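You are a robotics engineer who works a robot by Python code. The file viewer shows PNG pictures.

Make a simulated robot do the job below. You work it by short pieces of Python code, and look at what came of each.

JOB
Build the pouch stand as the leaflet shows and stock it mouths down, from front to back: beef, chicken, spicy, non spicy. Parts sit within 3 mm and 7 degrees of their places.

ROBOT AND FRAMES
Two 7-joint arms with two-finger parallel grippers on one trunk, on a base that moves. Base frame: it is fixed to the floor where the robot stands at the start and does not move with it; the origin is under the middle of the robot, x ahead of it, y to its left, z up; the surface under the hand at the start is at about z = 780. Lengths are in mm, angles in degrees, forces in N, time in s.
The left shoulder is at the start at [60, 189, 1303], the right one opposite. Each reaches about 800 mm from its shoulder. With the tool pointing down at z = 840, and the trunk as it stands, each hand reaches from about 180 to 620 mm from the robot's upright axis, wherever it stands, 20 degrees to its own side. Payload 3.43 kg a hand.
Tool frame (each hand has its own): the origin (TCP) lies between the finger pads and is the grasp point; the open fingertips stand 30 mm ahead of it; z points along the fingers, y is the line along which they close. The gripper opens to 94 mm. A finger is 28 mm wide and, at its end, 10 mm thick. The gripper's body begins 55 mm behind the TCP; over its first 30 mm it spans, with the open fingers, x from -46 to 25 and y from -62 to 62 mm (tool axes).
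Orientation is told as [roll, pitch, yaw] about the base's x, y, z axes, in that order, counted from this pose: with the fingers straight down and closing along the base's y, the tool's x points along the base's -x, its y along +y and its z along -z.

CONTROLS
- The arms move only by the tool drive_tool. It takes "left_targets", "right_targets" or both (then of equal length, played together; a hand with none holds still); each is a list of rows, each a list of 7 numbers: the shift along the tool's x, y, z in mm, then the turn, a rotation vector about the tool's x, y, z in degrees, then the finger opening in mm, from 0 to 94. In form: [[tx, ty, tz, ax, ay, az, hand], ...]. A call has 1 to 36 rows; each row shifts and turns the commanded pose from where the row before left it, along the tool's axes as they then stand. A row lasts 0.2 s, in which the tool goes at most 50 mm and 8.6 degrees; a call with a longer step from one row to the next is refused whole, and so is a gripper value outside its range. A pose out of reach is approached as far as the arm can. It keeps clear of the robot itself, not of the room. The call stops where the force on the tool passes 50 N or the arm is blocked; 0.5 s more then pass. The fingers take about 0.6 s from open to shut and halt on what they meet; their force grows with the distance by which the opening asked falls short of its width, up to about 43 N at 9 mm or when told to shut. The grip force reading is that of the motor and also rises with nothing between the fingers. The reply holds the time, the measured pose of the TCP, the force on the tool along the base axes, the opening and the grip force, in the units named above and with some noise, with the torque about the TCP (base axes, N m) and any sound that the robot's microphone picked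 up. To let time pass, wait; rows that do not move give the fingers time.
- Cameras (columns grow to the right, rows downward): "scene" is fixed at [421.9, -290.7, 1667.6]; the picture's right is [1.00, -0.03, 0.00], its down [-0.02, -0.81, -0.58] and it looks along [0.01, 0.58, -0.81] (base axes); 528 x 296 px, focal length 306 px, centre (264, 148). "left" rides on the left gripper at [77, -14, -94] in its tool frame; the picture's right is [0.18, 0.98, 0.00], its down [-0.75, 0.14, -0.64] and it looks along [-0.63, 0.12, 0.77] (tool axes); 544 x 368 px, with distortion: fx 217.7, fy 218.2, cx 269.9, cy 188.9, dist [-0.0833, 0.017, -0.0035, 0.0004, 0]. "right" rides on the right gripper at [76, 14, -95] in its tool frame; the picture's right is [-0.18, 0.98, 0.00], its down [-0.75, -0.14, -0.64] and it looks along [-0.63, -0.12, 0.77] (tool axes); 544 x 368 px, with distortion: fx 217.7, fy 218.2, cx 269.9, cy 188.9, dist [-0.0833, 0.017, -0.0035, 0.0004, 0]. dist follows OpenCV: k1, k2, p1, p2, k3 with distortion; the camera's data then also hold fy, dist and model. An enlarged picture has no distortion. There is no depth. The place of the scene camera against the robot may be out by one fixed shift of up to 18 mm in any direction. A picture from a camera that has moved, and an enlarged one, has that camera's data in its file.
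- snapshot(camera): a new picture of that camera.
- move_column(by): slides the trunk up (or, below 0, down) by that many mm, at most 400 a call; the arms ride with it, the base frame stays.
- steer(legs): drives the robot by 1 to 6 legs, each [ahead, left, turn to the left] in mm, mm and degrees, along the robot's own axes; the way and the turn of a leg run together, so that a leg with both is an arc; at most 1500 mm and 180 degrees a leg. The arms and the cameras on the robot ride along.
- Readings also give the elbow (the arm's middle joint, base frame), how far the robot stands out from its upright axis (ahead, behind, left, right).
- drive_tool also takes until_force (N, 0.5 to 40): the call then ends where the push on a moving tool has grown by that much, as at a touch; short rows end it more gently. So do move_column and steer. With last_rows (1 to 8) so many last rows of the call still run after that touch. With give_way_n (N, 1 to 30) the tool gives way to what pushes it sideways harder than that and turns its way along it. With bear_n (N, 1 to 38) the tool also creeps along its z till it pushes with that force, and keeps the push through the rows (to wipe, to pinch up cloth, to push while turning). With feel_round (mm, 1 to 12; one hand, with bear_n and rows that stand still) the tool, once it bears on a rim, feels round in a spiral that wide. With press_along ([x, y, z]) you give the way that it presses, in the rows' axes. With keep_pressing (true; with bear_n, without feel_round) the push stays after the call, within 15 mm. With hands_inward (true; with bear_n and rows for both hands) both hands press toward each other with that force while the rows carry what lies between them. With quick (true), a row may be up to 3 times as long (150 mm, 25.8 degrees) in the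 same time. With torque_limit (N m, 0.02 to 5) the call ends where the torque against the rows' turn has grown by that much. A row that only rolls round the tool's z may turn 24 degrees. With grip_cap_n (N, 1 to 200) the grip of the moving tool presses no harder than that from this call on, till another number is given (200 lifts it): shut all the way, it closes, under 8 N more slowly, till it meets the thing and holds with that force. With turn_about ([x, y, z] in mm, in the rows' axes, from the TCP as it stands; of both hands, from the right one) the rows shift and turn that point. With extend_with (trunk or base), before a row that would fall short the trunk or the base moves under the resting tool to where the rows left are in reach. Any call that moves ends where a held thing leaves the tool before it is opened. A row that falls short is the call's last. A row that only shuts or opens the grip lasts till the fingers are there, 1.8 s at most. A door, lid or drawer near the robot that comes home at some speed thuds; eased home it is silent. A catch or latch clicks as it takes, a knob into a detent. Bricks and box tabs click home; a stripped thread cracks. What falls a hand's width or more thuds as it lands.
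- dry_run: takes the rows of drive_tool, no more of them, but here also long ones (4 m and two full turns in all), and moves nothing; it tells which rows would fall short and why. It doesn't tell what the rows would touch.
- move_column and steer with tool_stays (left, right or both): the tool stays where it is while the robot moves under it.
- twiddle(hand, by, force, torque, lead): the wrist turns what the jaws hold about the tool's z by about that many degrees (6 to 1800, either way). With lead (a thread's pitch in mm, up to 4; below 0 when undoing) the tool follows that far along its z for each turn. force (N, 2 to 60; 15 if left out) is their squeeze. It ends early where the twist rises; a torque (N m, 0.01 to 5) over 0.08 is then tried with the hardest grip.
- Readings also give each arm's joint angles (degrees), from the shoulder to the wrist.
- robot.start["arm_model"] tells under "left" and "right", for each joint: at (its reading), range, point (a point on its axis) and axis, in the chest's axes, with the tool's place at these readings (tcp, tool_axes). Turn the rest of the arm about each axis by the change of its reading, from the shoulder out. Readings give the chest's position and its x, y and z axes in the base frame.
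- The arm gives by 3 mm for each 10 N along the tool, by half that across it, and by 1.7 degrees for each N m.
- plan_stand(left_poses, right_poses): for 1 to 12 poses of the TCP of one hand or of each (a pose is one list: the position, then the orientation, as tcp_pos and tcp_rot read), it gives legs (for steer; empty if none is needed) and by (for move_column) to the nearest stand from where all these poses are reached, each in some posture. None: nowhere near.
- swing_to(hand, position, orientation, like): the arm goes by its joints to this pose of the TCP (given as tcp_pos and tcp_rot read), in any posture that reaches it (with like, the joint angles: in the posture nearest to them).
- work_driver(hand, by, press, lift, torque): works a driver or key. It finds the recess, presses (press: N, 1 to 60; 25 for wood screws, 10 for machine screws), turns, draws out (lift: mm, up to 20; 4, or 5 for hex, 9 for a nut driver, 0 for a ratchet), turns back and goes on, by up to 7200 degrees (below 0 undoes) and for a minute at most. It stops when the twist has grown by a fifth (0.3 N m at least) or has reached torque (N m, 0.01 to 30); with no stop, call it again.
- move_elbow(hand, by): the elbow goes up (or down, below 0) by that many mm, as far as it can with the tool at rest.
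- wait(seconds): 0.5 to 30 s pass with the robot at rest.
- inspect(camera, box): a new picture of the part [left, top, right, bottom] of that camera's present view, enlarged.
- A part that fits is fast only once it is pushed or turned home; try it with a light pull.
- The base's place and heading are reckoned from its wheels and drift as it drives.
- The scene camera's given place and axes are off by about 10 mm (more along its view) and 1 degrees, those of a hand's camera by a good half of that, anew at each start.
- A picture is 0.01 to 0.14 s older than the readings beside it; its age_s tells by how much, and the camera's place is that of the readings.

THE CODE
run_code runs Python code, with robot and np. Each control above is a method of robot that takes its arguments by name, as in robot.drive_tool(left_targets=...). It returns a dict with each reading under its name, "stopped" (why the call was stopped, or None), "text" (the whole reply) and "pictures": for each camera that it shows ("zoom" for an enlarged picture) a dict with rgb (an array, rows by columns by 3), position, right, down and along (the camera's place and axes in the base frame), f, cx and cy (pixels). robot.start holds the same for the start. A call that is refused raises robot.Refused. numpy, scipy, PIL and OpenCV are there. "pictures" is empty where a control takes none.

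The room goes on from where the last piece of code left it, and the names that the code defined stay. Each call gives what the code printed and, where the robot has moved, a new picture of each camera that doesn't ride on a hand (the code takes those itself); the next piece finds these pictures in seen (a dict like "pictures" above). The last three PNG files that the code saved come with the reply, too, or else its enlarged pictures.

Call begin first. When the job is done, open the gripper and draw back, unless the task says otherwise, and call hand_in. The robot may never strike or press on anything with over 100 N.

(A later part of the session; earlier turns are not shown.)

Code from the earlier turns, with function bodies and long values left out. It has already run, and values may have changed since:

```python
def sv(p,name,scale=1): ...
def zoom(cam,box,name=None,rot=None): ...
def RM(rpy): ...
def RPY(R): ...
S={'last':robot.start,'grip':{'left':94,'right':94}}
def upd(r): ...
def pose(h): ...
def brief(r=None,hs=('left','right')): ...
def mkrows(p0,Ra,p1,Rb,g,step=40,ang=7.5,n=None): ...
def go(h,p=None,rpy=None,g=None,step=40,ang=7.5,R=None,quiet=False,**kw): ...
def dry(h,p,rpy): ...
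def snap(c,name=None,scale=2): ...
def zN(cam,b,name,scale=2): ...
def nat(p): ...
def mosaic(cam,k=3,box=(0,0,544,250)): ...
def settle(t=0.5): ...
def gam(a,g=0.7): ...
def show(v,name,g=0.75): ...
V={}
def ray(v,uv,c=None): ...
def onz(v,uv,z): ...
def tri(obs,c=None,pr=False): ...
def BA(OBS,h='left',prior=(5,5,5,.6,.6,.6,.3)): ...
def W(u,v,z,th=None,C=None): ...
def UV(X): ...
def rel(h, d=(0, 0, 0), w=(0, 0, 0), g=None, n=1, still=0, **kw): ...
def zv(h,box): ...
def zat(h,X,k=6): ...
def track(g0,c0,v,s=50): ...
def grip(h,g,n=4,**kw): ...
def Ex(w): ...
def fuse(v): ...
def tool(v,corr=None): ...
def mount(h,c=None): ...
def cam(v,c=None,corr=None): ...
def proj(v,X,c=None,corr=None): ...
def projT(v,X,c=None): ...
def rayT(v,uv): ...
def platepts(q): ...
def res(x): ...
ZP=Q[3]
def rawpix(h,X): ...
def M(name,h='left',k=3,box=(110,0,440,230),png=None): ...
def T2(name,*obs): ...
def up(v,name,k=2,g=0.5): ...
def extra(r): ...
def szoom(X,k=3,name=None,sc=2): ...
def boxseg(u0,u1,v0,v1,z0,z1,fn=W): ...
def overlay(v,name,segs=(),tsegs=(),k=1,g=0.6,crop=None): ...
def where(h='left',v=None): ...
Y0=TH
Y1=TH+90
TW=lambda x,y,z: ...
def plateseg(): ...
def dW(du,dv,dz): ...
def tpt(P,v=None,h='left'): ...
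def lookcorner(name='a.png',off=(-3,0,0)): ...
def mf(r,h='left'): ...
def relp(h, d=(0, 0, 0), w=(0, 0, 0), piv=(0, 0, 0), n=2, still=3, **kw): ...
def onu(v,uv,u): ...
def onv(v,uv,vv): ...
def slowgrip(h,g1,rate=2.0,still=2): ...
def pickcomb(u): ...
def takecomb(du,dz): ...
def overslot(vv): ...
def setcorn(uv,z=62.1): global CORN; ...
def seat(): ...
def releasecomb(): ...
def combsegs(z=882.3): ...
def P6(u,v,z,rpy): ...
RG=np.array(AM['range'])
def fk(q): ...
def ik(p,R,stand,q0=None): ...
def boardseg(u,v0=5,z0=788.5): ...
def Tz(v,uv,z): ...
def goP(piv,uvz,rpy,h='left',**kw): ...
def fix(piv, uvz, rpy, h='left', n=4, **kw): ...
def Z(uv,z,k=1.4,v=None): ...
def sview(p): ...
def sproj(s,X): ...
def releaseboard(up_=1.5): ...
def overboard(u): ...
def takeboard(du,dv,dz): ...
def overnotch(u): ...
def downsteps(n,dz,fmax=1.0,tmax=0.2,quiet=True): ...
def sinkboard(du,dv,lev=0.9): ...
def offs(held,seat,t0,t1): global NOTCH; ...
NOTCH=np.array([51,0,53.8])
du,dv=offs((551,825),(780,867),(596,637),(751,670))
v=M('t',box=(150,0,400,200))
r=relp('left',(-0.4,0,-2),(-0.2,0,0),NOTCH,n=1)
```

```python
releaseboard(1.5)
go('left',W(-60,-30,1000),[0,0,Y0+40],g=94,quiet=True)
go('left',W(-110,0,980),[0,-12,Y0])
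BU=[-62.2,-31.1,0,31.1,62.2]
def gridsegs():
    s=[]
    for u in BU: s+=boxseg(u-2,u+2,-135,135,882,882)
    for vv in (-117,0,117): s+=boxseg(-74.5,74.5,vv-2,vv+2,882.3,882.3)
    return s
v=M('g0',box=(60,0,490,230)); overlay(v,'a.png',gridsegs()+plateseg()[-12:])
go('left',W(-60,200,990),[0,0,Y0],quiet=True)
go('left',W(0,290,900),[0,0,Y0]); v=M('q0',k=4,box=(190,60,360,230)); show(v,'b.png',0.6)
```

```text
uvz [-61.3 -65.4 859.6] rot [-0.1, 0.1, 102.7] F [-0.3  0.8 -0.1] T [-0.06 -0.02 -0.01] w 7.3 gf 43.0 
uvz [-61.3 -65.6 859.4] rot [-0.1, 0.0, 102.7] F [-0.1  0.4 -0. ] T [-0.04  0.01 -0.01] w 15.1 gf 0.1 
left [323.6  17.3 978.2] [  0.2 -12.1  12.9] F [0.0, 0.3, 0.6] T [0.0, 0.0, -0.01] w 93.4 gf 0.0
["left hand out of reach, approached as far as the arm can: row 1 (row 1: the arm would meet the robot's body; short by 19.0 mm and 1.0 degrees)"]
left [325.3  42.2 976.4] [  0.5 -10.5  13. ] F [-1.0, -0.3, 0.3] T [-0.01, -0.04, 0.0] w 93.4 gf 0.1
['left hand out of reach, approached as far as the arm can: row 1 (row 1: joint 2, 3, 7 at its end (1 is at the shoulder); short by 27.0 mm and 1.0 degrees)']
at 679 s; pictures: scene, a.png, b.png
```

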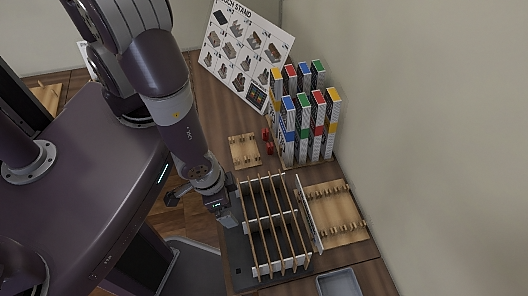

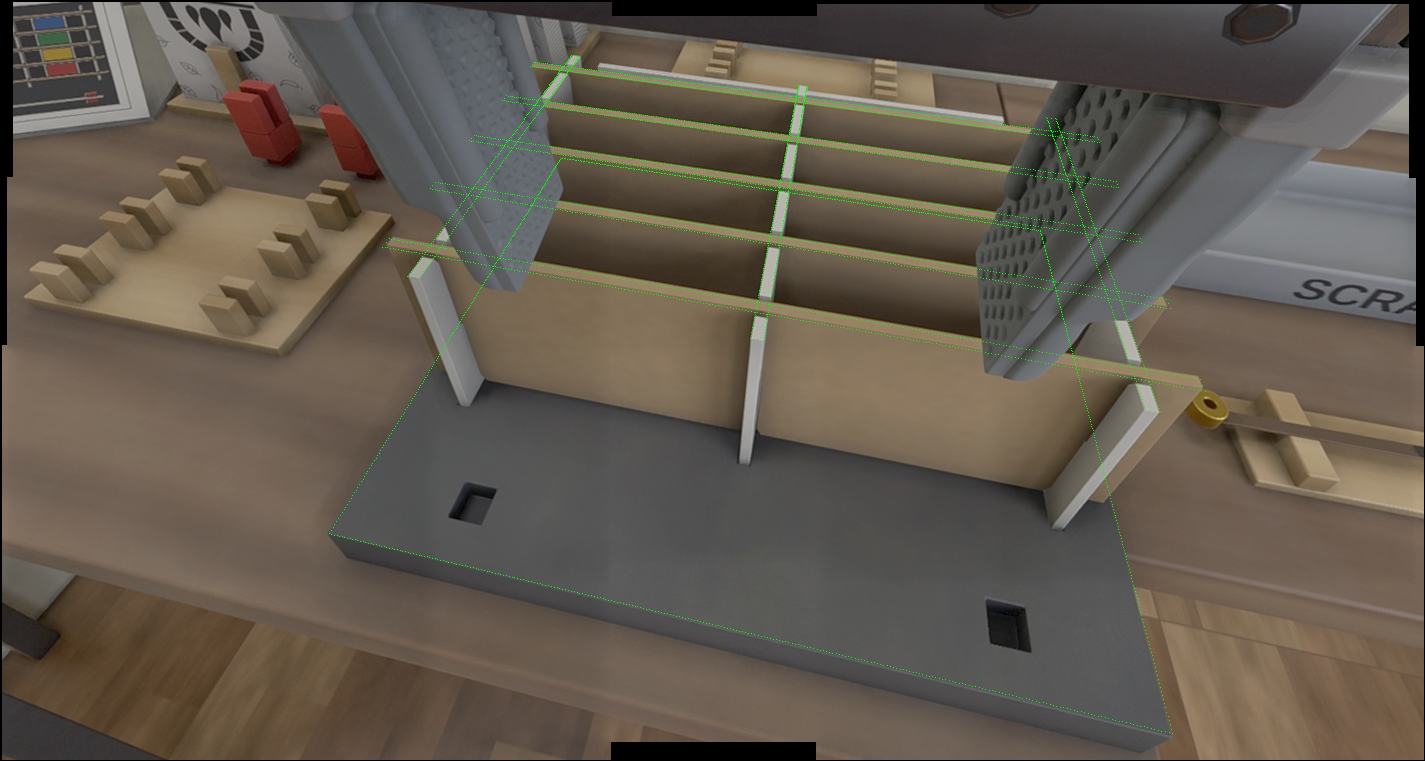

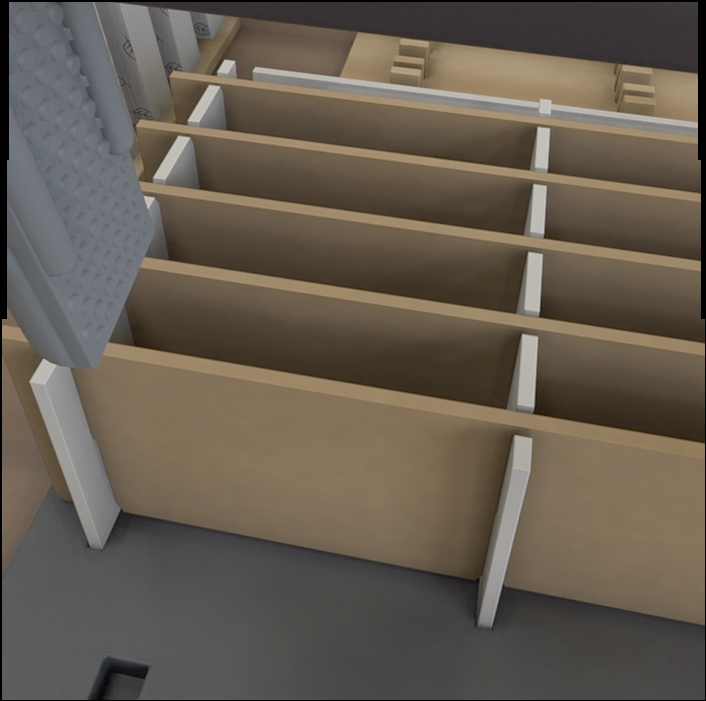

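```python
r=settle(); print(r['left_joint angles'],r['left_elbow'],r['chest position'],r['trunk travel left (down, up)']); print(RG.tolist())
_go=go
def go(*a,**k):
    r=_go(*a,**k)
    if 'out of reach' in r['text']: raise RuntimeError('short')
    return r
dry('left',W(-30,40,990),[0,0,Y0]);
st=(67,0,-20.2,r['chest position'][2])
for u,v,z,y in [(0,290,900,Y0),(67,261,830,Y0),(67,321,830,Y0),(-109,94.5,840,Y0),(-109,94.5,930,Y0),(-109,-94.5,840,Y0),(-109,94.5,840,Y1),(-109,94.5,840,Y0-90),(-109,-60,850,Y1)]:
    e,m,q=ik(W(u,v,z),RM([0,0,y]),st); print((u,v,z,round(y)),round(e),round(m),np.round(q))
```

```text
[-30.8, -16.4, 96.0, 98.8, -104.4, 10.1, 168.2] [260.7, 65.3, 1446.7] [66.9, -0.8, 1301.4] [-873.0, 117.0]
[[-129.0, 129.0], [-18.0, 155.0], [-26.0, 95.0], [2.0, 147.0], [-164.0, 164.0], [-115.0, 55.0], [-172.0, 172.0]]
every row is in reach
(0, 290, 900, 13) 0 39 [ 63.  51.  36. 108.   0. -15. -30.]
(67, 261, 830, 13) 0 57 [ 52.  67.  31.  90.   0.  -8. -19.]
(67, 321, 830, 13) 0 55 [ 62.  68.  29.  86.   1.  -3. -30.]
(-109, 94.5, 840, 13) 0 34 [ -2.  71.  39. 113.  -0. -43.  35.]
(-109, 94.5, 930, 13) 0 25 [ -2.  42.  52. 122.  -0. -37.  35.]
(-109, -94.5, 840, 13) 0 52 [-35.  66.  30.  95.  -0. -11.  69.]
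(-109, 94.5, 840, 103) 0 34 [ -2.  71.  39. 113.  -0. -43. 125.]
(-109, 94.5, 840, -77) 0 34 [ -2.  71.  39. 113.  -0. -43. -55.]
(-109, -60, 850, 103) 0 16 [-32.  70.  20. 109.  -0. -20. 156.]
at 680 s; pictures: scene
```

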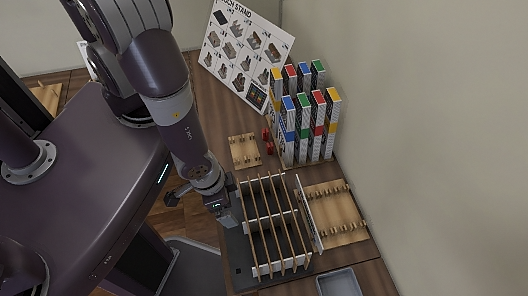

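```python
go('left',W(-30,30,1000),[0,0,Y0]); print(S['last']['left_joint angles'])
go('left',W(60,0,1030),[0,0,Y0]); print(S['last']['left_joint angles'],S['last']['left_elbow'])
print(ik(W(60,0,1030),RM([0,0,Y0]),st))
```

```text
left [398.5  64.9 998.5] [-0.3  0.1 12.9] F [-0.6, 0.2, 0.2] T [-0.04, -0.04, 0.01] w 93.4 gf 0.1
[-3.2, 10.1, 61.3, 108.3, -111.8, -0.4, 148.0]
left [ 486.5   56.7 1030.7] [-2.8 -1.2 12.6] F [0.3, 0.1, 0.3] T [-0.01, -0.01, -0.01] w 93.4 gf 0.0
[3.0, 37.3, 17.4, 120.3, -143.9, -3.1, 173.6] [427.0, 82.0, 1502.5]
(np.float64(2.429698889890384e-05), np.float64(39.28732489008574), array([  1.75664454,  27.80521685,  32.26252482, 107.71267511,   0.20706999,  12.30011201,  31.1636265 ]))
at 683 s; pictures: scene
```

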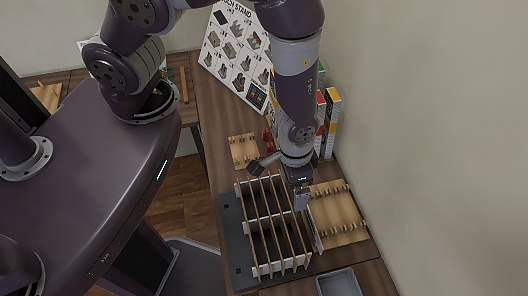

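```python
r=upd(robot.swing_to(hand='left',position=[float(x) for x in W(60,0,1030)],orientation=[0,0,float(Y0)],like=[2,34,22,116,0,7,31])); brief(r,['left']); print(r['left_joint angles'],extra(r))
```

```text
left [ 491.3   54.1 1029.5] [ 0.   0.1 12.9] F [0.1, 0.3, 0.3] T [-0.02, -0.03, 0.03] w 93.4 gf 0.0
[1.6, 46.1, 1.1, 126.7, 0.5, 6.1, 30.9] []
at 686 s; pictures: scene
```

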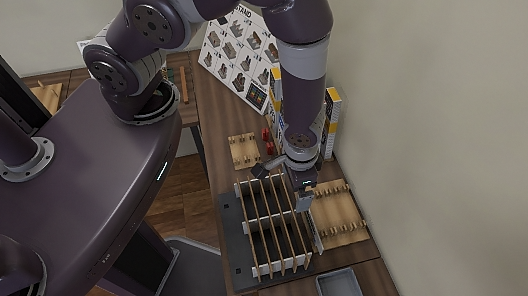

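```python
go('left',W(10,150,980),[0,0,Y0],quiet=True)
go('left',W(10,270,930),[0,-10,Y0],quiet=True)
go('left',W(20,290,880),[0,-15,Y0],until_force=4); print(S['last']['left_joint angles'])
v=M('q0',k=5,box=(205,90,345,190)); show(v,'a.png',0.6)
go('left',W(15,250,890),[0,-5,Y0+45],until_force=4); print(S['last']['left_joint angles'])
v=M('q1',k=5,box=(130,80,290,200)); show(v,'b.png',0.6)
```

```text
left [385.5 328.4 879.3] [  0. -15.  13.] F [0.1, 0.3, 0.2] T [0.02, 0.01, -0.03] w 93.4 gf 0.0
[68.1, 67.3, 21.3, 117.9, -13.4, -39.7, -23.6]
left [391.6 289.1 889.5] [ 0.  -4.9 57.9] F [0.2, 0.7, 0.1] T [0.01, -0.01, 0.03] w 93.4 gf 0.0
[51.7, 64.2, 20.1, 119.8, 4.5, -28.6, 22.3]
at 695 s; pictures: scene, a.png, b.png
```

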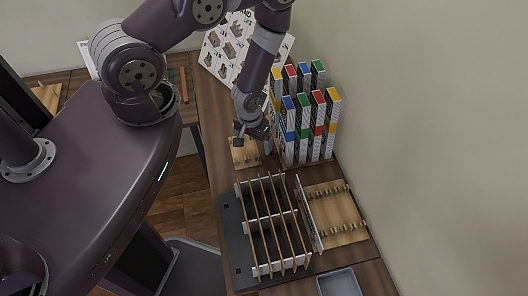

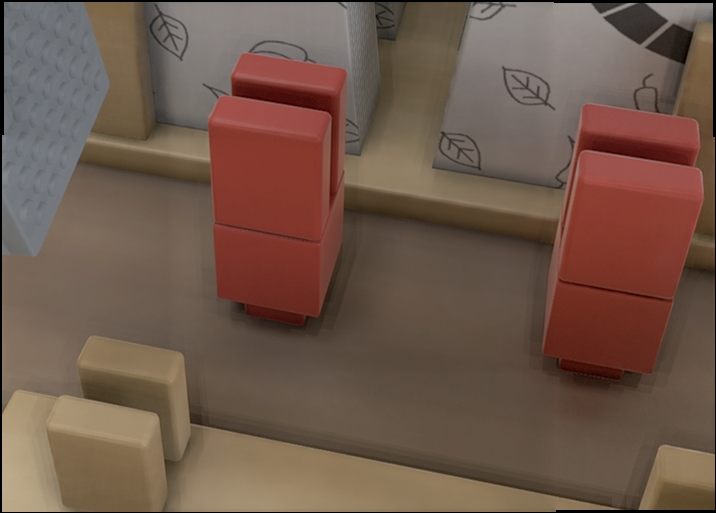

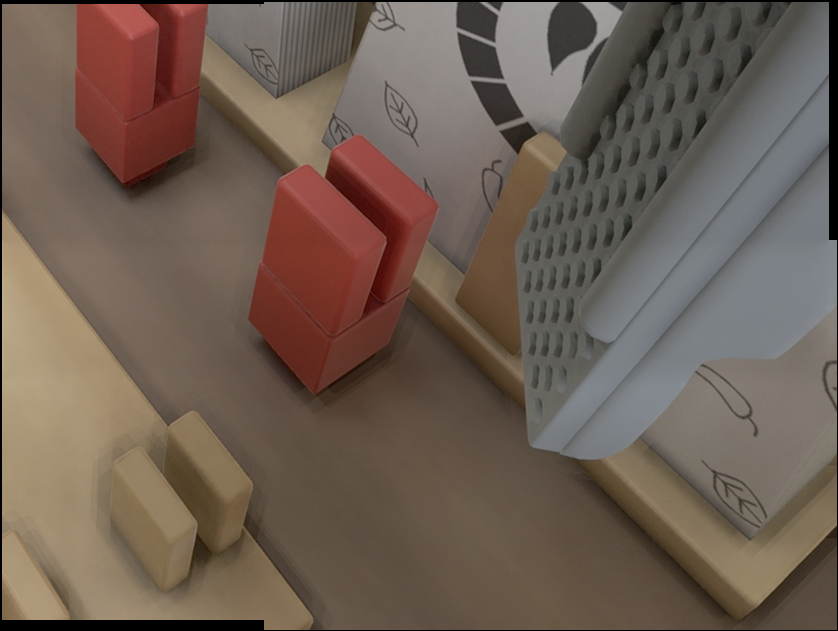

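```python
T2('R top FL',('q0',(573,169)),('q1',(277,181)));T2('R top FR',('q0',(702,186)),('q1',(356,262)));T2('R top BL',('q0',(582,103)),('q1',(358,134)));T2('R top BR',('q0',(698,118)),('q1',(438,205)))
T2('R top slotF R',('q0',(700,167)),('q1',(386,240)));T2('R top slotB R',('q0',(699,136)),('q1',(409,224)))
T2('R mid FL',('q0',(557,280)),('q1',(259,262)));T2('R mid FR',('q0',(673,299)),('q1',(331,339)))
T2('R bot FL',('q0',(543,354)),('q1',(247,317)));T2('R bot FR',('q0',(655,373)),('q1',(315,394)))
T2('L mid FL',('q0',(214,225)),('q1',(76,68)));T2('L mid FR',('q0',(320,241)),('q1',(124,121)));T2('L mid BR',('q0',(345,176)),('q1',(200,88)))
T2('L bot FL',('q0',(217,297)),('q1',(76,130)));T2('L bot FR',('q0',(319,318)),('q1',(123,184)))
print([np.round(UV(onu(V['q0'],uv,61.5)),1).tolist() for uv in [(558,367),(622,379),(245,313),(304,326)]])
v=V['r0']
print('sign',[np.round(UV(onu(v,uv,110.5)),1).tolist() for uv in [(470,69),(484,126),(538,134),(540,150),(920,131),(895,187),(830,178),(825,197),(530,79),(848,122)]])
```

```text
R top FL [429.5 317.  834.6] UV [ 59.4 269.2 834.6] res [[2.7, 7.8], [1.9, -7.3]]
R top FR [433.1 297.5 835.9] UV [ 58.5 249.3 835.9] res [[3.7, 9.5], [2.5, -9.4]]
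R top BL [447.2 320.6 834.5] UV [ 77.4 268.6 834.5] res [[0.8, 2.5], [0.6, -2.5]]
R top BR [450.9 301.6 835.6] UV [ 76.7 249.3 835.6] res [[1.0, 2.7], [0.7, -2.8]]
R top slotF R [439.5 299.1 834.9] UV [ 65.1 249.4 834.9] res [[1.3, 3.6], [1.0, -3.6]]
R top slotB R [444.4 300.2 836.4] UV [ 70.1 249.4 836.4] res [[2.6, 7.0], [1.8, -7.1]]
R mid FL [428.5 316.2 811. ] UV [ 58.3 268.6 811. ] res [[1.0, 3.1], [0.9, -2.8]]
R mid FR [432.8 297.3 811.3] UV [ 58.2 249.2 811.3] res [[1.3, 3.4], [1.0, -3.2]]
R bot FL [428.2 316.1 792.1] UV [ 57.9 268.5 792.1] res [[0.5, 1.5], [0.4, -1.3]]
R bot FR [432.5 296.7 792.5] UV [ 57.8 248.7 792.5] res [[0.7, 2.0], [0.6, -1.8]]
L mid FL [414.3 374.7 811.1] UV [ 57.5 328.7 811.1] res [[0.4, 1.6], [0.3, -1.3]]
L mid FR [417.7 355.7 812.7] UV [ 56.5 309.5 812.7] res [[0.6, 2.0], [0.5, -1.7]]
L mid BR [436.9 360.  810.3] UV [ 76.2 309.3 810.3] res [[-0.3, -1.0], [-0.2, 0.9]]
L bot FL [414.5 375.  791.1] UV [ 57.7 329.  791.1] res [[1.0, 3.8], [0.9, -3.0]]
L bot FR [418.2 355.7 791.8] UV [ 57.  309.4 791.8] res [[0.6, 2.0], [0.5, -1.6]]
[[61.5, 265.1, 785.1], [61.5, 253.3, 785.0], [61.5, 325.0, 784.2], [61.5, 313.4, 783.6]]
sign [[110.5, 120.0, 853.8], [110.5, 120.0, 808.2], [110.5, 87.7, 808.3], [110.5, 88.0, 793.7], [110.5, -108.6, 854.4], [110.5, -110.9, 808.7], [110.5, -76.7, 808.1], [110.5, -78.1, 790.5], [110.5, 87.4, 852.6], [110.5, -74.7, 853.7]]
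at 695 s; pictures: none, as the robot has not moved
```

```python
for u,v,z in [(-112,94.5,850),(-112,94.5,900),(-112,-94.5,850),(-112,-94.5,900),(-120,0,900)]:
    e,m,q=ik(W(u,v,z),RM([0,-15,Y0]),st); print((u,v,z),round(e),round(m),np.round(q))
def dryseq(wps,h='left'):
    p0,Ra=pose(h); rows=[]
    for p,rpy in wps:
        rows+=mkrows(p0,Ra,np.array(p),RM(rpy),S['grip'][h],48,8.4); p0,Ra=np.array(p),RM(rpy)
    print(len(rows),robot.dry_run(**{h+'_targets':rows[:36]})['text'])
dryseq([(W(40,259,890),[0,-15,Y0]),(W(-60,230,890),[0,-15,Y0]),(W(-112,180,890),[0,-15,Y0]),(W(-112,94.5,890),[0,-15,Y0]),(W(-112,94.5,850),[0,-15,Y0])])
dryseq([(W(40,259,940),[0,-15,Y0]),(W(-20,94,950),[0,-15,Y0]),(W(-60,-94,950),[0,-15,Y0]),(W(-112,-94.5,950),[0,-15,Y0]),(W(-112,-94.5,850),[0,-15,Y0])])
```

```text
(-112, 94.5, 850) 0 38 [-23.  64.  57. 105.  15. -56.  47.]
(-112, 94.5, 900) 0 30 [-23.  47.  65. 111.  15. -53.  46.]
(-112, -94.5, 850) 0 36 [-46.  75.  11. 111.  37. -25.  45.]
(-112, -94.5, 900) 0 24 [-46.  70.   4. 123.  38. -24.  44.]
(-120, 0, 900) 0 29 [-43.  56.  38. 118.  24. -38.  57.]
14 left hand would fall short: row 11, 12, 13 (row 11: the arm would meet the robot's body; short by 16.0 mm and 0.0 degrees; another posture of the arm reaches the last pose; with extend_with the robot looks for a place from which the rows are in reach)
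20 every row is in reach
at 695 s; pictures: scene
```

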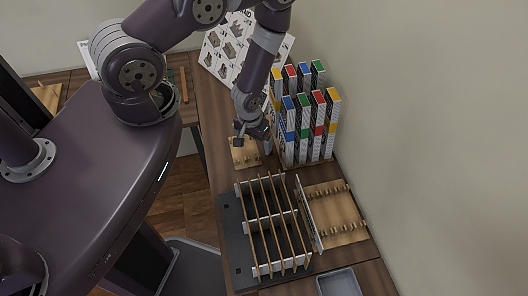

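```python
go('left',W(0,240,960),[0,0,Y0],quiet=True)
go('left',W(10,60,1000),[0,0,Y0],quiet=True); print(S['last']['left_joint angles'])
r=upd(robot.steer(legs=[[-64,-23,0],[0,0,20]],until_force=10)); brief(r); print(r['robot x, y, heading'],r['chest position'],extra(r))
go('left',W(-90,0,980),[0,0,Y0]); print(S['last']['left_joint angles'])
v=M('r2',box=(90,0,460,230)); overlay(v,'a.png',plateseg()[-36:]+gridsegs())
```

```text
[7.5, 42.4, 15.5, 133.0, 0.0, -11.2, 25.7]
left [301.2 221.1 999.3] [-0.1 -0.2 33.5] F [-0.7, 0.6, 0.7] T [0.0, 0.01, -0.01] w 93.4 gf 0.0
right [ 230.7 -377.5 1121. ] [0.1 0.3 0.3] F [1.0, 0.6, -0.6] T [0.0, 0.0, -0.01] w 94.1 gf 0.1
[-0.4, -0.6, 0.4] [0.7, 1.0, 1305.6] []
left [342.   20.4 981. ] [ 0.2  0.  12.9] F [0.0, 0.7, -0.3] T [0.03, 0.03, 0.03] w 93.4 gf 0.1
[-30.9, 50.1, 10.8, 115.4, -1.3, 3.8, 45.0]
at 706 s; pictures: scene, a.png
```

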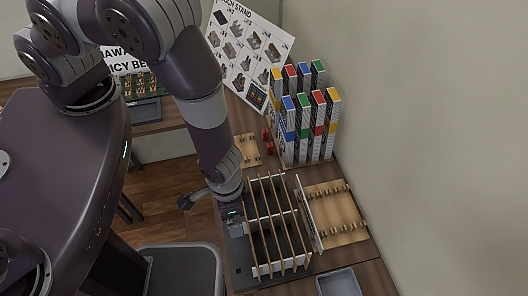

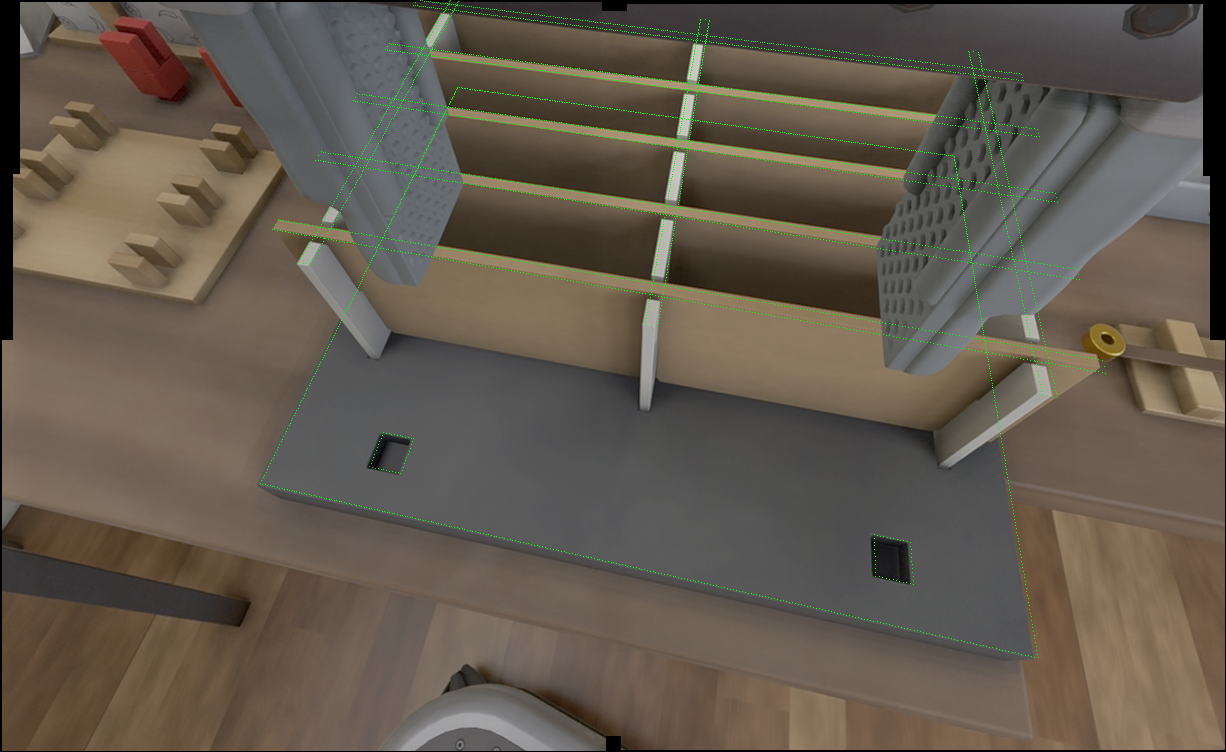

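```python
PP_=np.array([0,0,19.]); RP=[0,-15,Y0]; s15,c15=np.sin(np.radians(15)),np.cos(np.radians(15))
def postseg(u,v,z0=782.3,fn=W):
    return boxseg(u-10,u+10,v-10,v+10,z0+10,z0+53,fn)+boxseg(u-6,u+6,v-6,v+6,z0,z0+10,fn)
def overpost(u,vv):
    go('left',W(-20,200,970),[0,-5,Y0],g=42,quiet=True)
    goP(PP_,(u-70*s15,vv,822.5+70*c15),RP,quiet=True)
    r=fix(PP_,(u-32*s15,vv,822.5+32*c15),RP,n=10,until_force=3); mf(r)
    v=zat('left',W(u,vv,812),4); V['t']=v; print(np.round(UV(tpt(PP_,v)),1),where(v=v)[1])
    overlay(v,'a.png',postseg(u,vv),k=2)
overpost(67.6,259)
```

```text
uvz [ 55.6 258.2 870.9] rot [-0.4, -15.0, 13.2] F [-0.1  0.2 -0.1] T [0.01 0.02 0.01] w 42.7 gf 0.0 
[ 59.8 257.5 853.1] [ -0.38 -14.98  13.22]
at 712 s; pictures: scene, a.png
```

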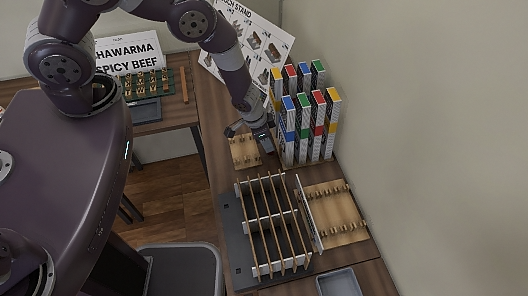

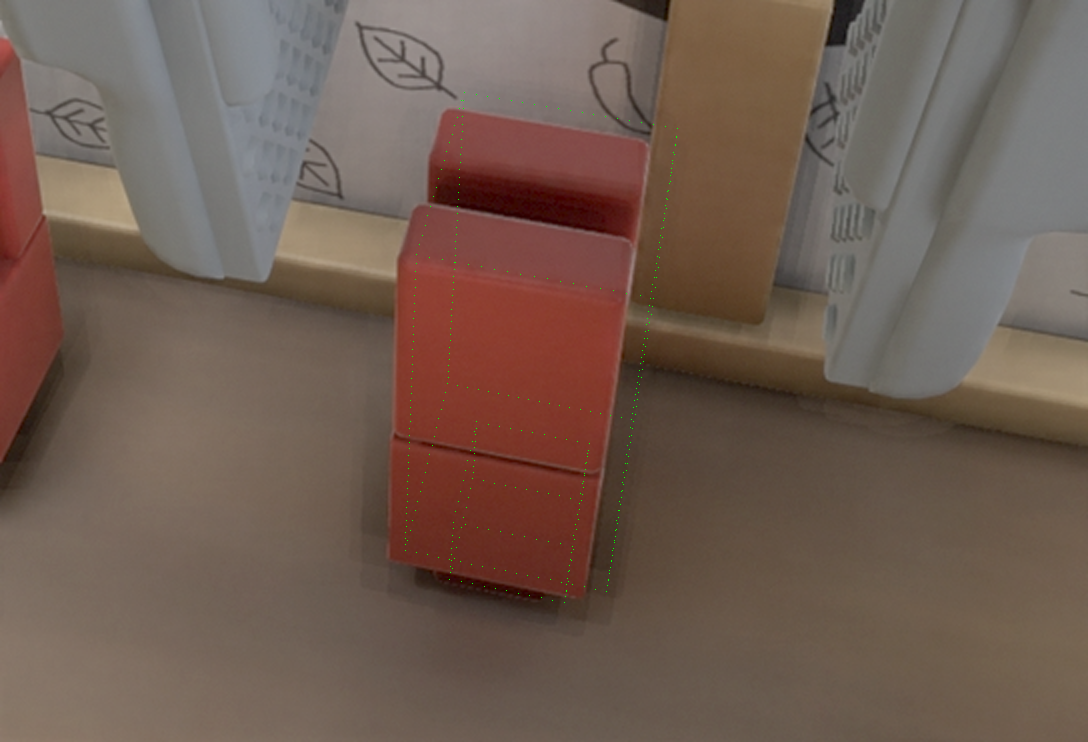

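```python
def takepost(d):
    r=relp('left',(0,d[1],0),(0.25,0,-0.2),PP_,n=1,still=0,g=30)
    r=relp('left',(d[0],0,d[2]),n=12,still=1,until_force=3); mf(r); assert not r['stopped']
    v=zat('left',tpt([5,0,35]),4); overlay(v,'b.png',k=1)
    r=grip('left',0,5); mf(r); assert 17<r['left_gripper_width']<25
    S['grasp']=where()
    r=relp('left',(-2,0,15),n=4,still=0,until_force=5); mf(r)
    r=relp('left',(-25,0,30),n=4,still=2); mf(r)
    v=zat('left',tpt([10,0,38]),4); V['h']=v; overlay(v,'a.png',k=2)
takepost((6.8,3.2,-30.6))
```

```text
uvz [ 60.1 261.7 840.7] rot [0.2, -15.0, 12.8] F [-0.2  0.8 -0.1] T [ 0.01  0.04 -0.02] w 29.4 gf 0.0 
uvz [ 60.  261.7 840.8] rot [0.2, -15.0, 12.7] F [-0.1 -0.1 -0. ] T [ 0.01 -0.01  0.01] w 19.1 gf 43.1 
uvz [ 60.4 262.8 856.1] rot [0.2, -15.1, 12.9] F [0.3 0.5 0.2] T [-0.01  0.01 -0.02] w 19.1 gf 42.5 
uvz [ 35.  261.8 886. ] rot [0.1, -15.0, 12.7] F [-0.7  0.2 -0.2] T [-0.03  0.02  0.  ] w 19.1 gf 42.9
at 720 s; pictures: scene, b.png, a.png
```

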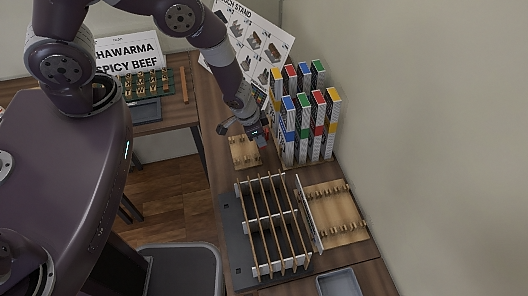

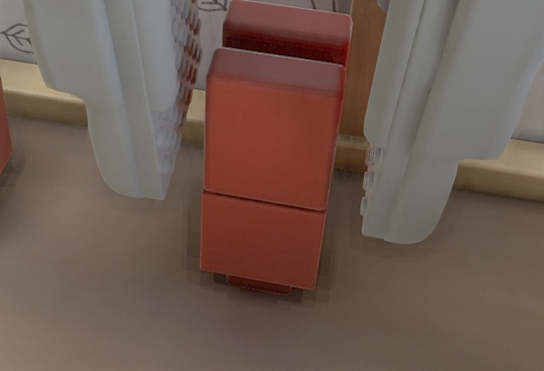

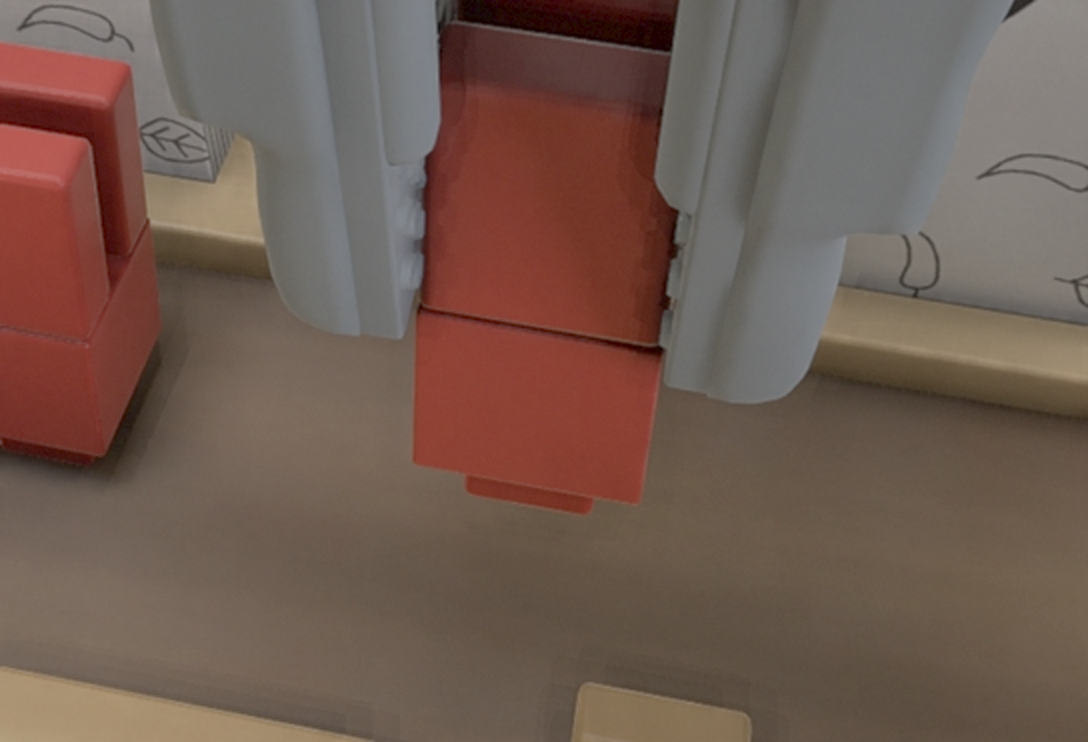

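```python
def tenon(uvs,drop,v=None):
    v=v or V['h']; Rv=RM([0,-15,0]); out=[]
    for uv in uvs:
        t,d=rayT(v,np.array(uv)/2); t=Rv@t; d=Rv@d; out.append(t+d*(-drop-t[2])/d[2])
    print(np.round(out,2)); c=np.mean(out,0)+[6,0,0]; return Rv.T@c
TEN=tenon([(466,493),(590,515)],58.5); print(TEN)
def holeseg(vv): return boxseg(-109-6.35,-109+6.35,vv-6.35,vv+6.35,ZP,ZP)
def lookpost(vv,name='a.png'):
    v=zat('left',tpt(TEN+[3,0,-3]),6); V['t']=v; print('tenon',np.round(UV(tpt(TEN,v)),1),where(v=v)[1]); overlay(v,name,k=2,g=0.5)
def overhole(vv):
    goP(TEN,(10,230,905),RP,quiet=True)
    goP(TEN,(-40,vv,905),RP,quiet=True)
    goP(TEN,(-108,vv,905),RP,quiet=True)
    r=goP(TEN,(-108,vv,820),RP,quiet=True,until_force=4); assert not r['stopped']
    r=fix(TEN,(-106.5,vv,806),RP,n=7,until_force=3); mf(r)
    downsteps(6,1.0,0.8,1)
    lookpost(vv)
overhole(-94.5)
```

```text
[[ -0.1    5.31 -58.5 ]
 [  0.04  -5.88 -58.5 ]]
[ 9.37606575 -0.28479421 58.05134731]
uvz [-113.2  -94.1  863.9] rot [0.1, -15.0, 12.9] F [ 0.4 -0.1  0. ] T [ 0.02 -0.    0.02] w 19.1 gf 43.0 
uvz [-113.1  -94.5  864.3] rot [0.0, -15.1, 12.9] F [-0.1  0.4  1.8] T [ 0.   -0.07  0.01] w 19.1 gf 43.0 
tenon [-106.9  -94.7  805.1] [  0.07 -15.07  12.88]
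at 733 s; pictures: scene, a.png
```

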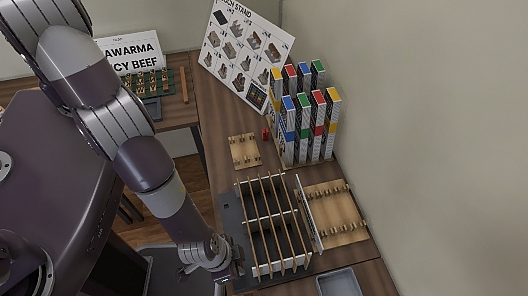

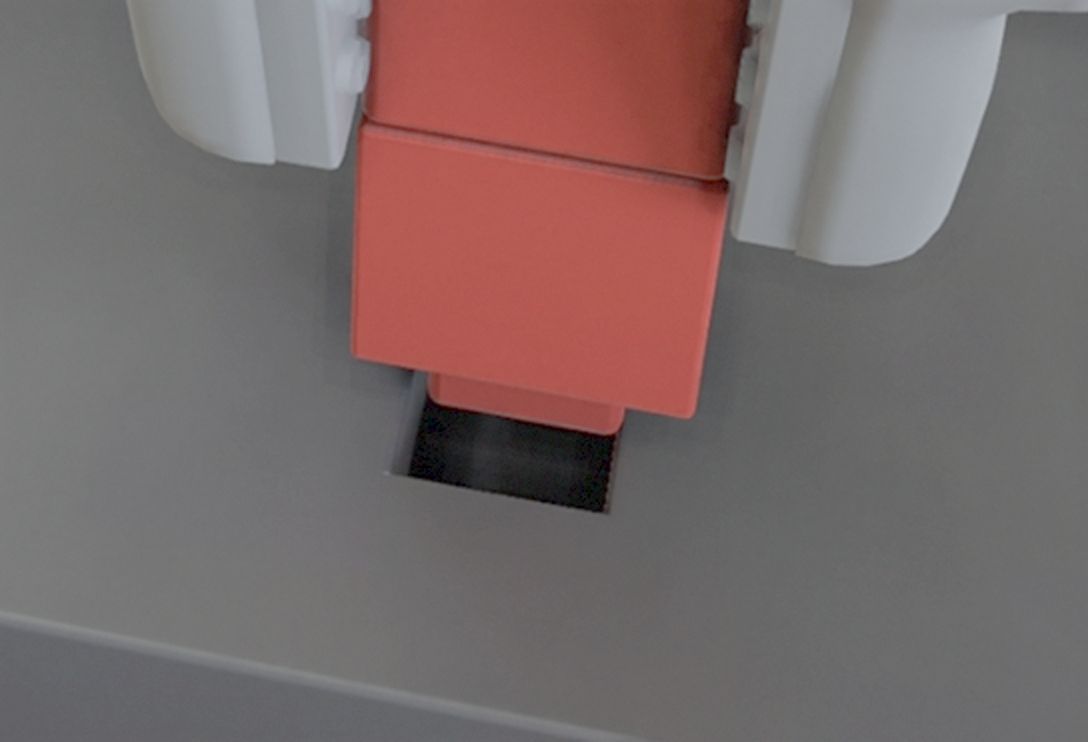

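```python
def postoff(t0,t1,h0,h1):
    a,b,c,d=[UV(onz(V['t'],np.array(uv)/2,ZP)) for uv in (t0,t1,h0,h1)]
    print(np.round([a,b,c,d],1)[:,:2].tolist())
    du=(c[0]+d[0])/2+0.7-(a[0]+b[0])/2; dv=(c[1]+d[1])/2-(a[1]+b[1])/2
    yw=np.degrees(np.arctan2(d[0]-c[0],c[1]-d[1])-np.arctan2(b[0]-a[0],a[1]-b[1])); print('du,dv,yaw',round(du,2),round(dv,2),round(yw,1)); return du,dv
du,dv=postoff((428,403),(622,437),(385,474),(609,515))
TEN=tenon([(466,493),(590,515)],61.2)
r=relp('left',(0,0,1.2),n=1,still=0)
r=relp('left',(du,dv,0),n=3); mf(r)
ok=downsteps(4,1.2,1.2,1)
lookpost(-94.5)
```

```text
[[-111.4, -88.5], [-111.2, -100.4], [-116.6, -87.0], [-116.5, -100.3]]
du,dv,yaw -4.56 0.81 -0.3
[[  1.76   5.57 -61.2 ]
 [  1.9   -5.84 -61.2 ]]
uvz [-118.2  -92.8  863.5] rot [0.1, -15.0, 12.8] F [ 0.2 -0.1 -0.1] T [-0.   -0.02  0.  ] w 19.1 gf 42.8 
uvz [-117.9  -94.9  858.9] rot [0.1, -15.1, 12.9] F [ 0.8  0.1 -0.1] T [ 0.   -0.04 -0.01] w 19.1 gf 43.3 
tenon [-109.8  -94.8  797.7] [  0.15 -15.04  12.84]
at 737 s; pictures: scene, a.png
```

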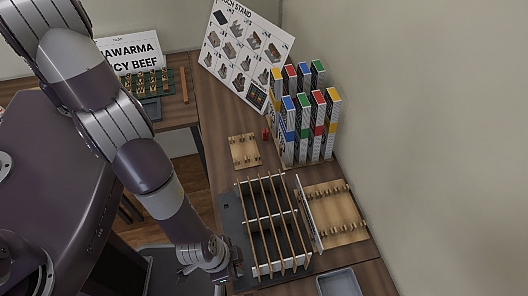

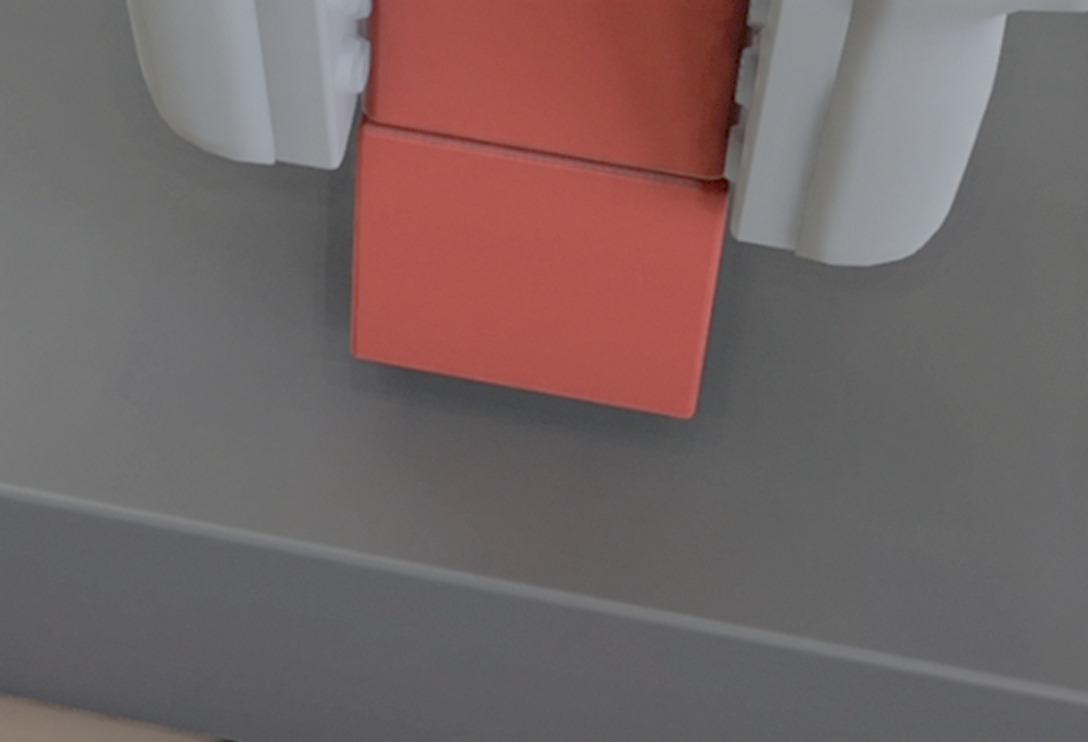

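```python
def seatpost():
    downsteps(9,1.2,6,1); print(np.round(UV(tpt(TEN)),1))
    r=relp('left',(0,0,1.8),n=1); mf(r)
    r=grip('left',25,4); r=slowgrip('left',38,5,1)
    r=relp('left',(-8,0,40),n=6,still=0,until_force=4); assert not r['stopped']
    v=zat('left',W(-109,UV(pose('left')[0])[1],820),3); overlay(v,'b.png',postseg(-109,np.sign(UV(pose('left')[0])[1])*94.5,792.3),k=1)
    go('left',pose('left')[0]+dW(15,0,75),quiet=True)
seatpost()
go('left',W(-50,50,975),[0,-8,Y0],quiet=True)
overpost(67.1,320)
```

```text
uvz [-117.7  -93.1  854.2] rot [0.1, -15.2, 12.9] F [ 1.4  1.7 10.6] T [ 0.04 -0.09 -0.04] w 19.1 gf 42.9 
[-109.7  -93.1  793. ]
uvz [-117.6  -93.1  854.2] rot [0.1, -15.1, 12.9] F [1.2 0.8 5. ] T [ 0.03 -0.08 -0.01] w 19.1 gf 42.8 
uvz [ 54.4 320.5 872.1] rot [-0.1, -14.8, 13.1] F [ 0.1 -0.  -0.2] T [ 0.01  0.01 -0.04] w 41.8 gf 0.1 
[ 58.4 320.  854. ] [ -0.14 -14.78  13.07]
at 756 s; pictures: scene, b.png, a.png
```

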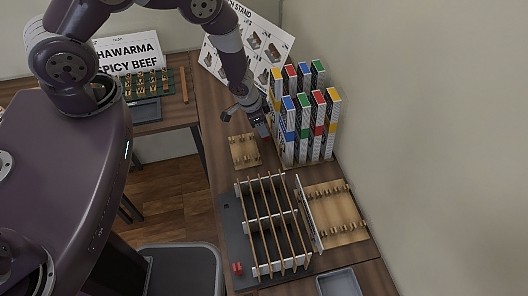

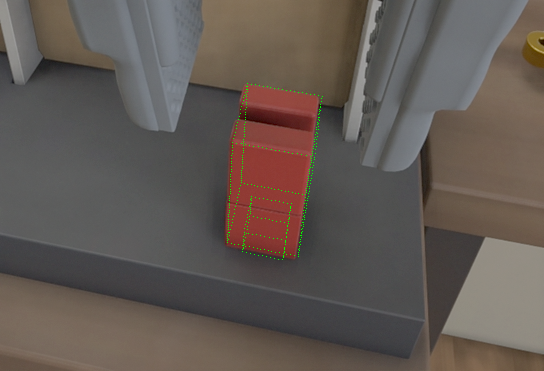

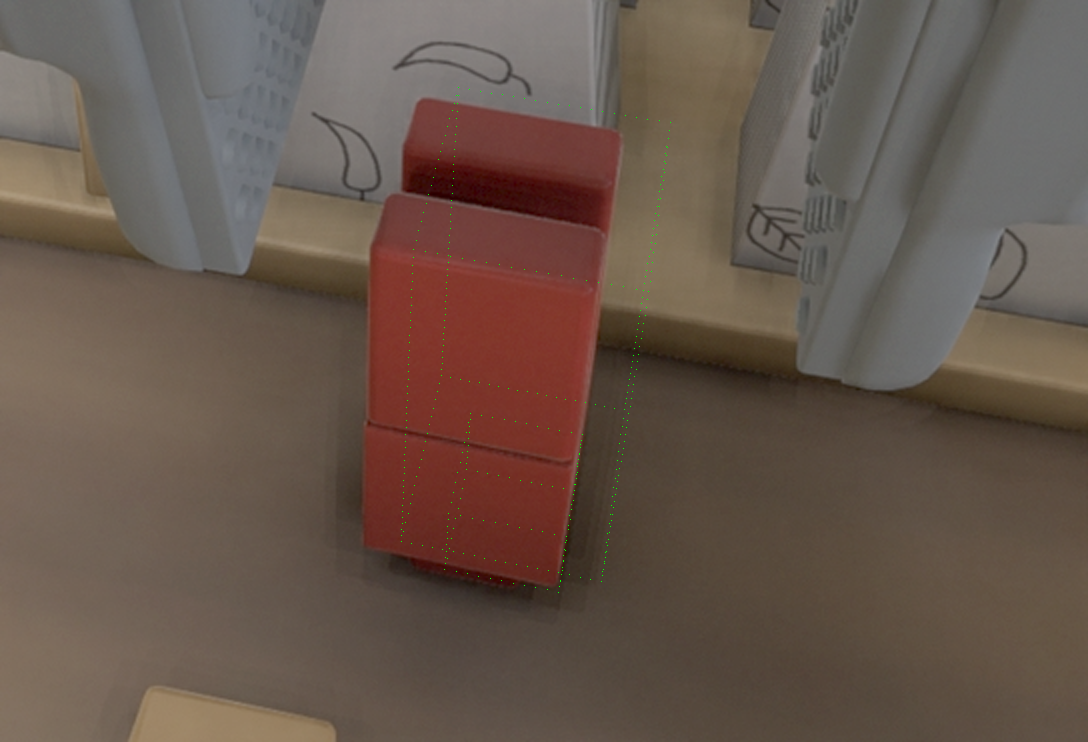

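```python
takepost((8.4,3.9,-31.5)); print(S['grasp'])
```

```text
uvz [ 62.5 323.1 841.7] rot [-0.1, -14.7, 13.1] F [-1.1  0.2  0.5] T [ 0.01 -0.03  0.03] w 30.0 gf 0.1 
uvz [ 62.7 322.9 841.8] rot [0.3, -14.9, 12.9] F [ 0.2 -0.   0.7] T [-0.02 -0.04 -0.04] w 18.7 gf 42.9 
uvz [ 60.  323.2 857.1] rot [0.3, -14.8, 13.0] F [-0.4  0.4 -0.2] T [ 0.01 -0.01 -0.01] w 18.7 gf 42.8 
uvz [ 36.6 323.9 886.8] rot [0.3, -14.8, 12.9] F [ 0.2 -0.1 -0.2] T [-0.02  0.    0.01] w 18.7 gf 43.0 
(array([ 62.7, 322.9, 841.8]), array([  0.3, -14.9,  12.9]))
at 764 s; pictures: scene, b.png, a.png
```

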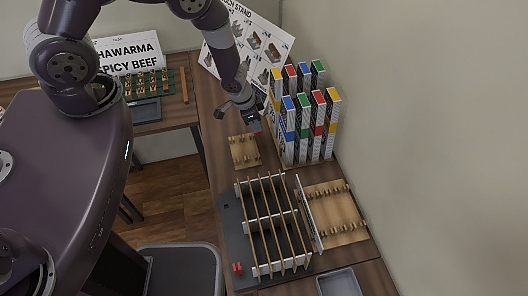

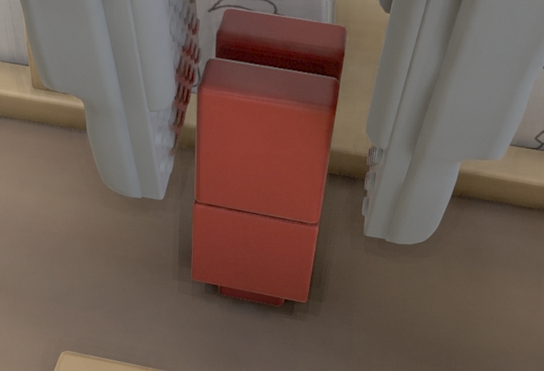

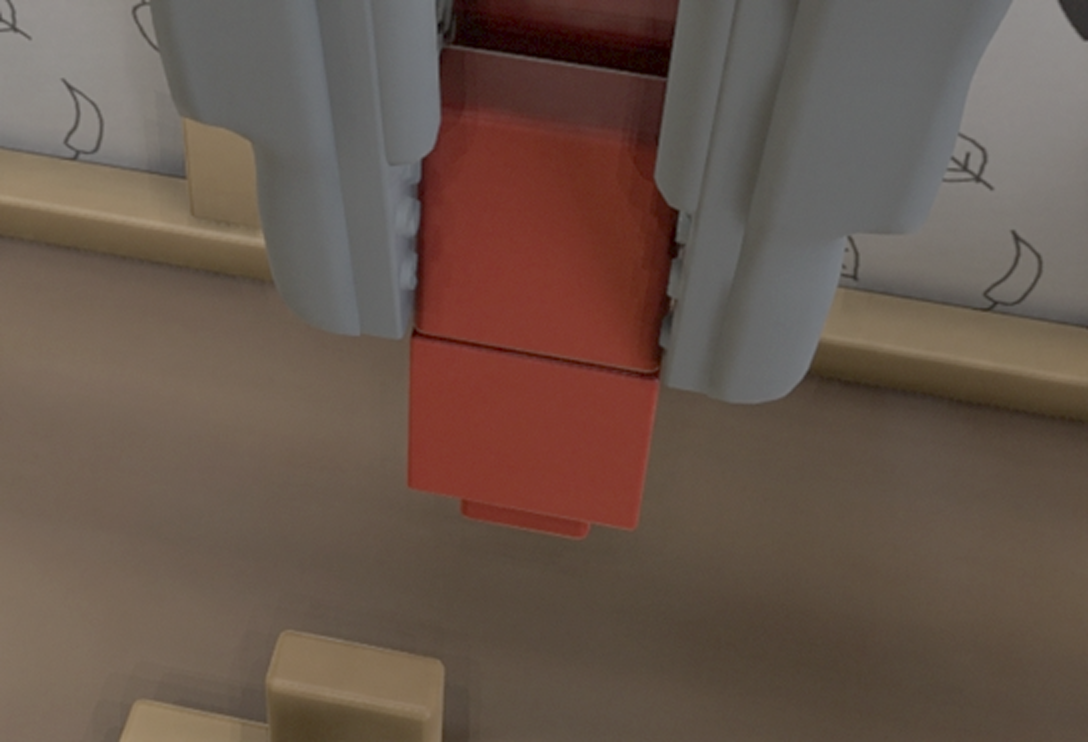

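```python
TEN=tenon([(461,516),(586,539)],61.7)
off=-RM(RP)@TEN
wps=[(W(*p)+off,RP) for p in [(10,230,905),(-40,94.5,905),(-108,94.5,905),(-108,94.5,792)]]
p0,Ra=pose('left'); rows=[]
for p,rpy in wps:
    rows+=mkrows(p0,Ra,np.array(p),RM(rpy),0,40,8); p0,Ra=np.array(p),RM(rpy)
t=robot.dry_run(left_targets=rows)['text']; print(t)
if 'every row' in t: overhole(94.5); print(S['last']['left_joint angles'])
```

```text
[[ -0.32   5.6  -61.7 ]
 [ -0.24  -5.81 -61.7 ]]
every row is in reach
['left hand out of reach, approached as far as the arm can: row 2 (row 2: joint 3, 7 at its end (1 is at the shoulder); short by 11.0 mm and 1.0 degrees)']
Traceback (most recent call last):
  File "code114", line 9, in <module>
    if 'every row' in t: overhole(94.5); print(S['last']['left_joint angles'])
                         ~~~~~~~~^^^^^^
  File "code110", line 15, in overhole
    r=goP(TEN,(-108,vv,820),RP,quiet=True,until_force=4); assert not r['stopped']
  File "code72", line 7, in goP
    R=RM(rpy); return go(h,W(*uvz)-R@np.array(piv),R=R,**kw)
                      ~~^^^^^^^^^^^^^^^^^^^^^^^^^^^^^^^^^^^^
  File "code101", line 6, in go
    if 'out of reach' in r['text']: raise RuntimeError('short')
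                                    ^^^^^^^^^^^^^^^^^^^^^^^^^^^
RuntimeError: short
at 771 s; pictures: scene
```

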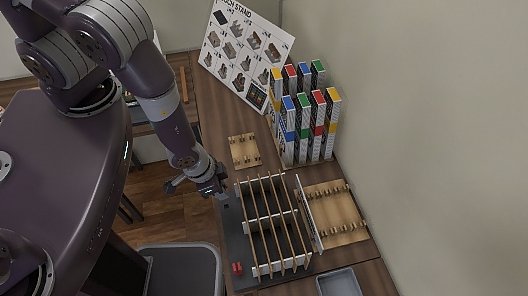

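```python
r=settle(); mf(r); print(r['left_joint angles'],r['left_elbow'],r['chest position'])
st=(0,0,0.4,r['chest position'][2])
for z in (940,900,855):
    e,m,q=ik(W(-115,94.5,z),RM(RP),st); print(z,round(e),round(m),np.round(q))
```

```text
uvz [-113.5   92.6  922.1] rot [0.4, -15.0, 13.1] F [-0.7 -0.5 -0.5] T [ 0.01 -0.01 -0.01] w 18.7 gf 43.0 
[-26.6, 7.2, 95.6, 75.0, -132.9, 13.3, 172.2] [209.0, 113.8, 1389.2] [0.9, -1.6, 1300.3]
940 0 24 [-26.  49.  30. 123.  16. -35.  25.]
900 0 29 [-26.  58.  29. 118.  15. -38.  26.]
855 0 36 [-26.  68.  28. 111.  15. -39.  26.]
at 772 s; pictures: scene
```

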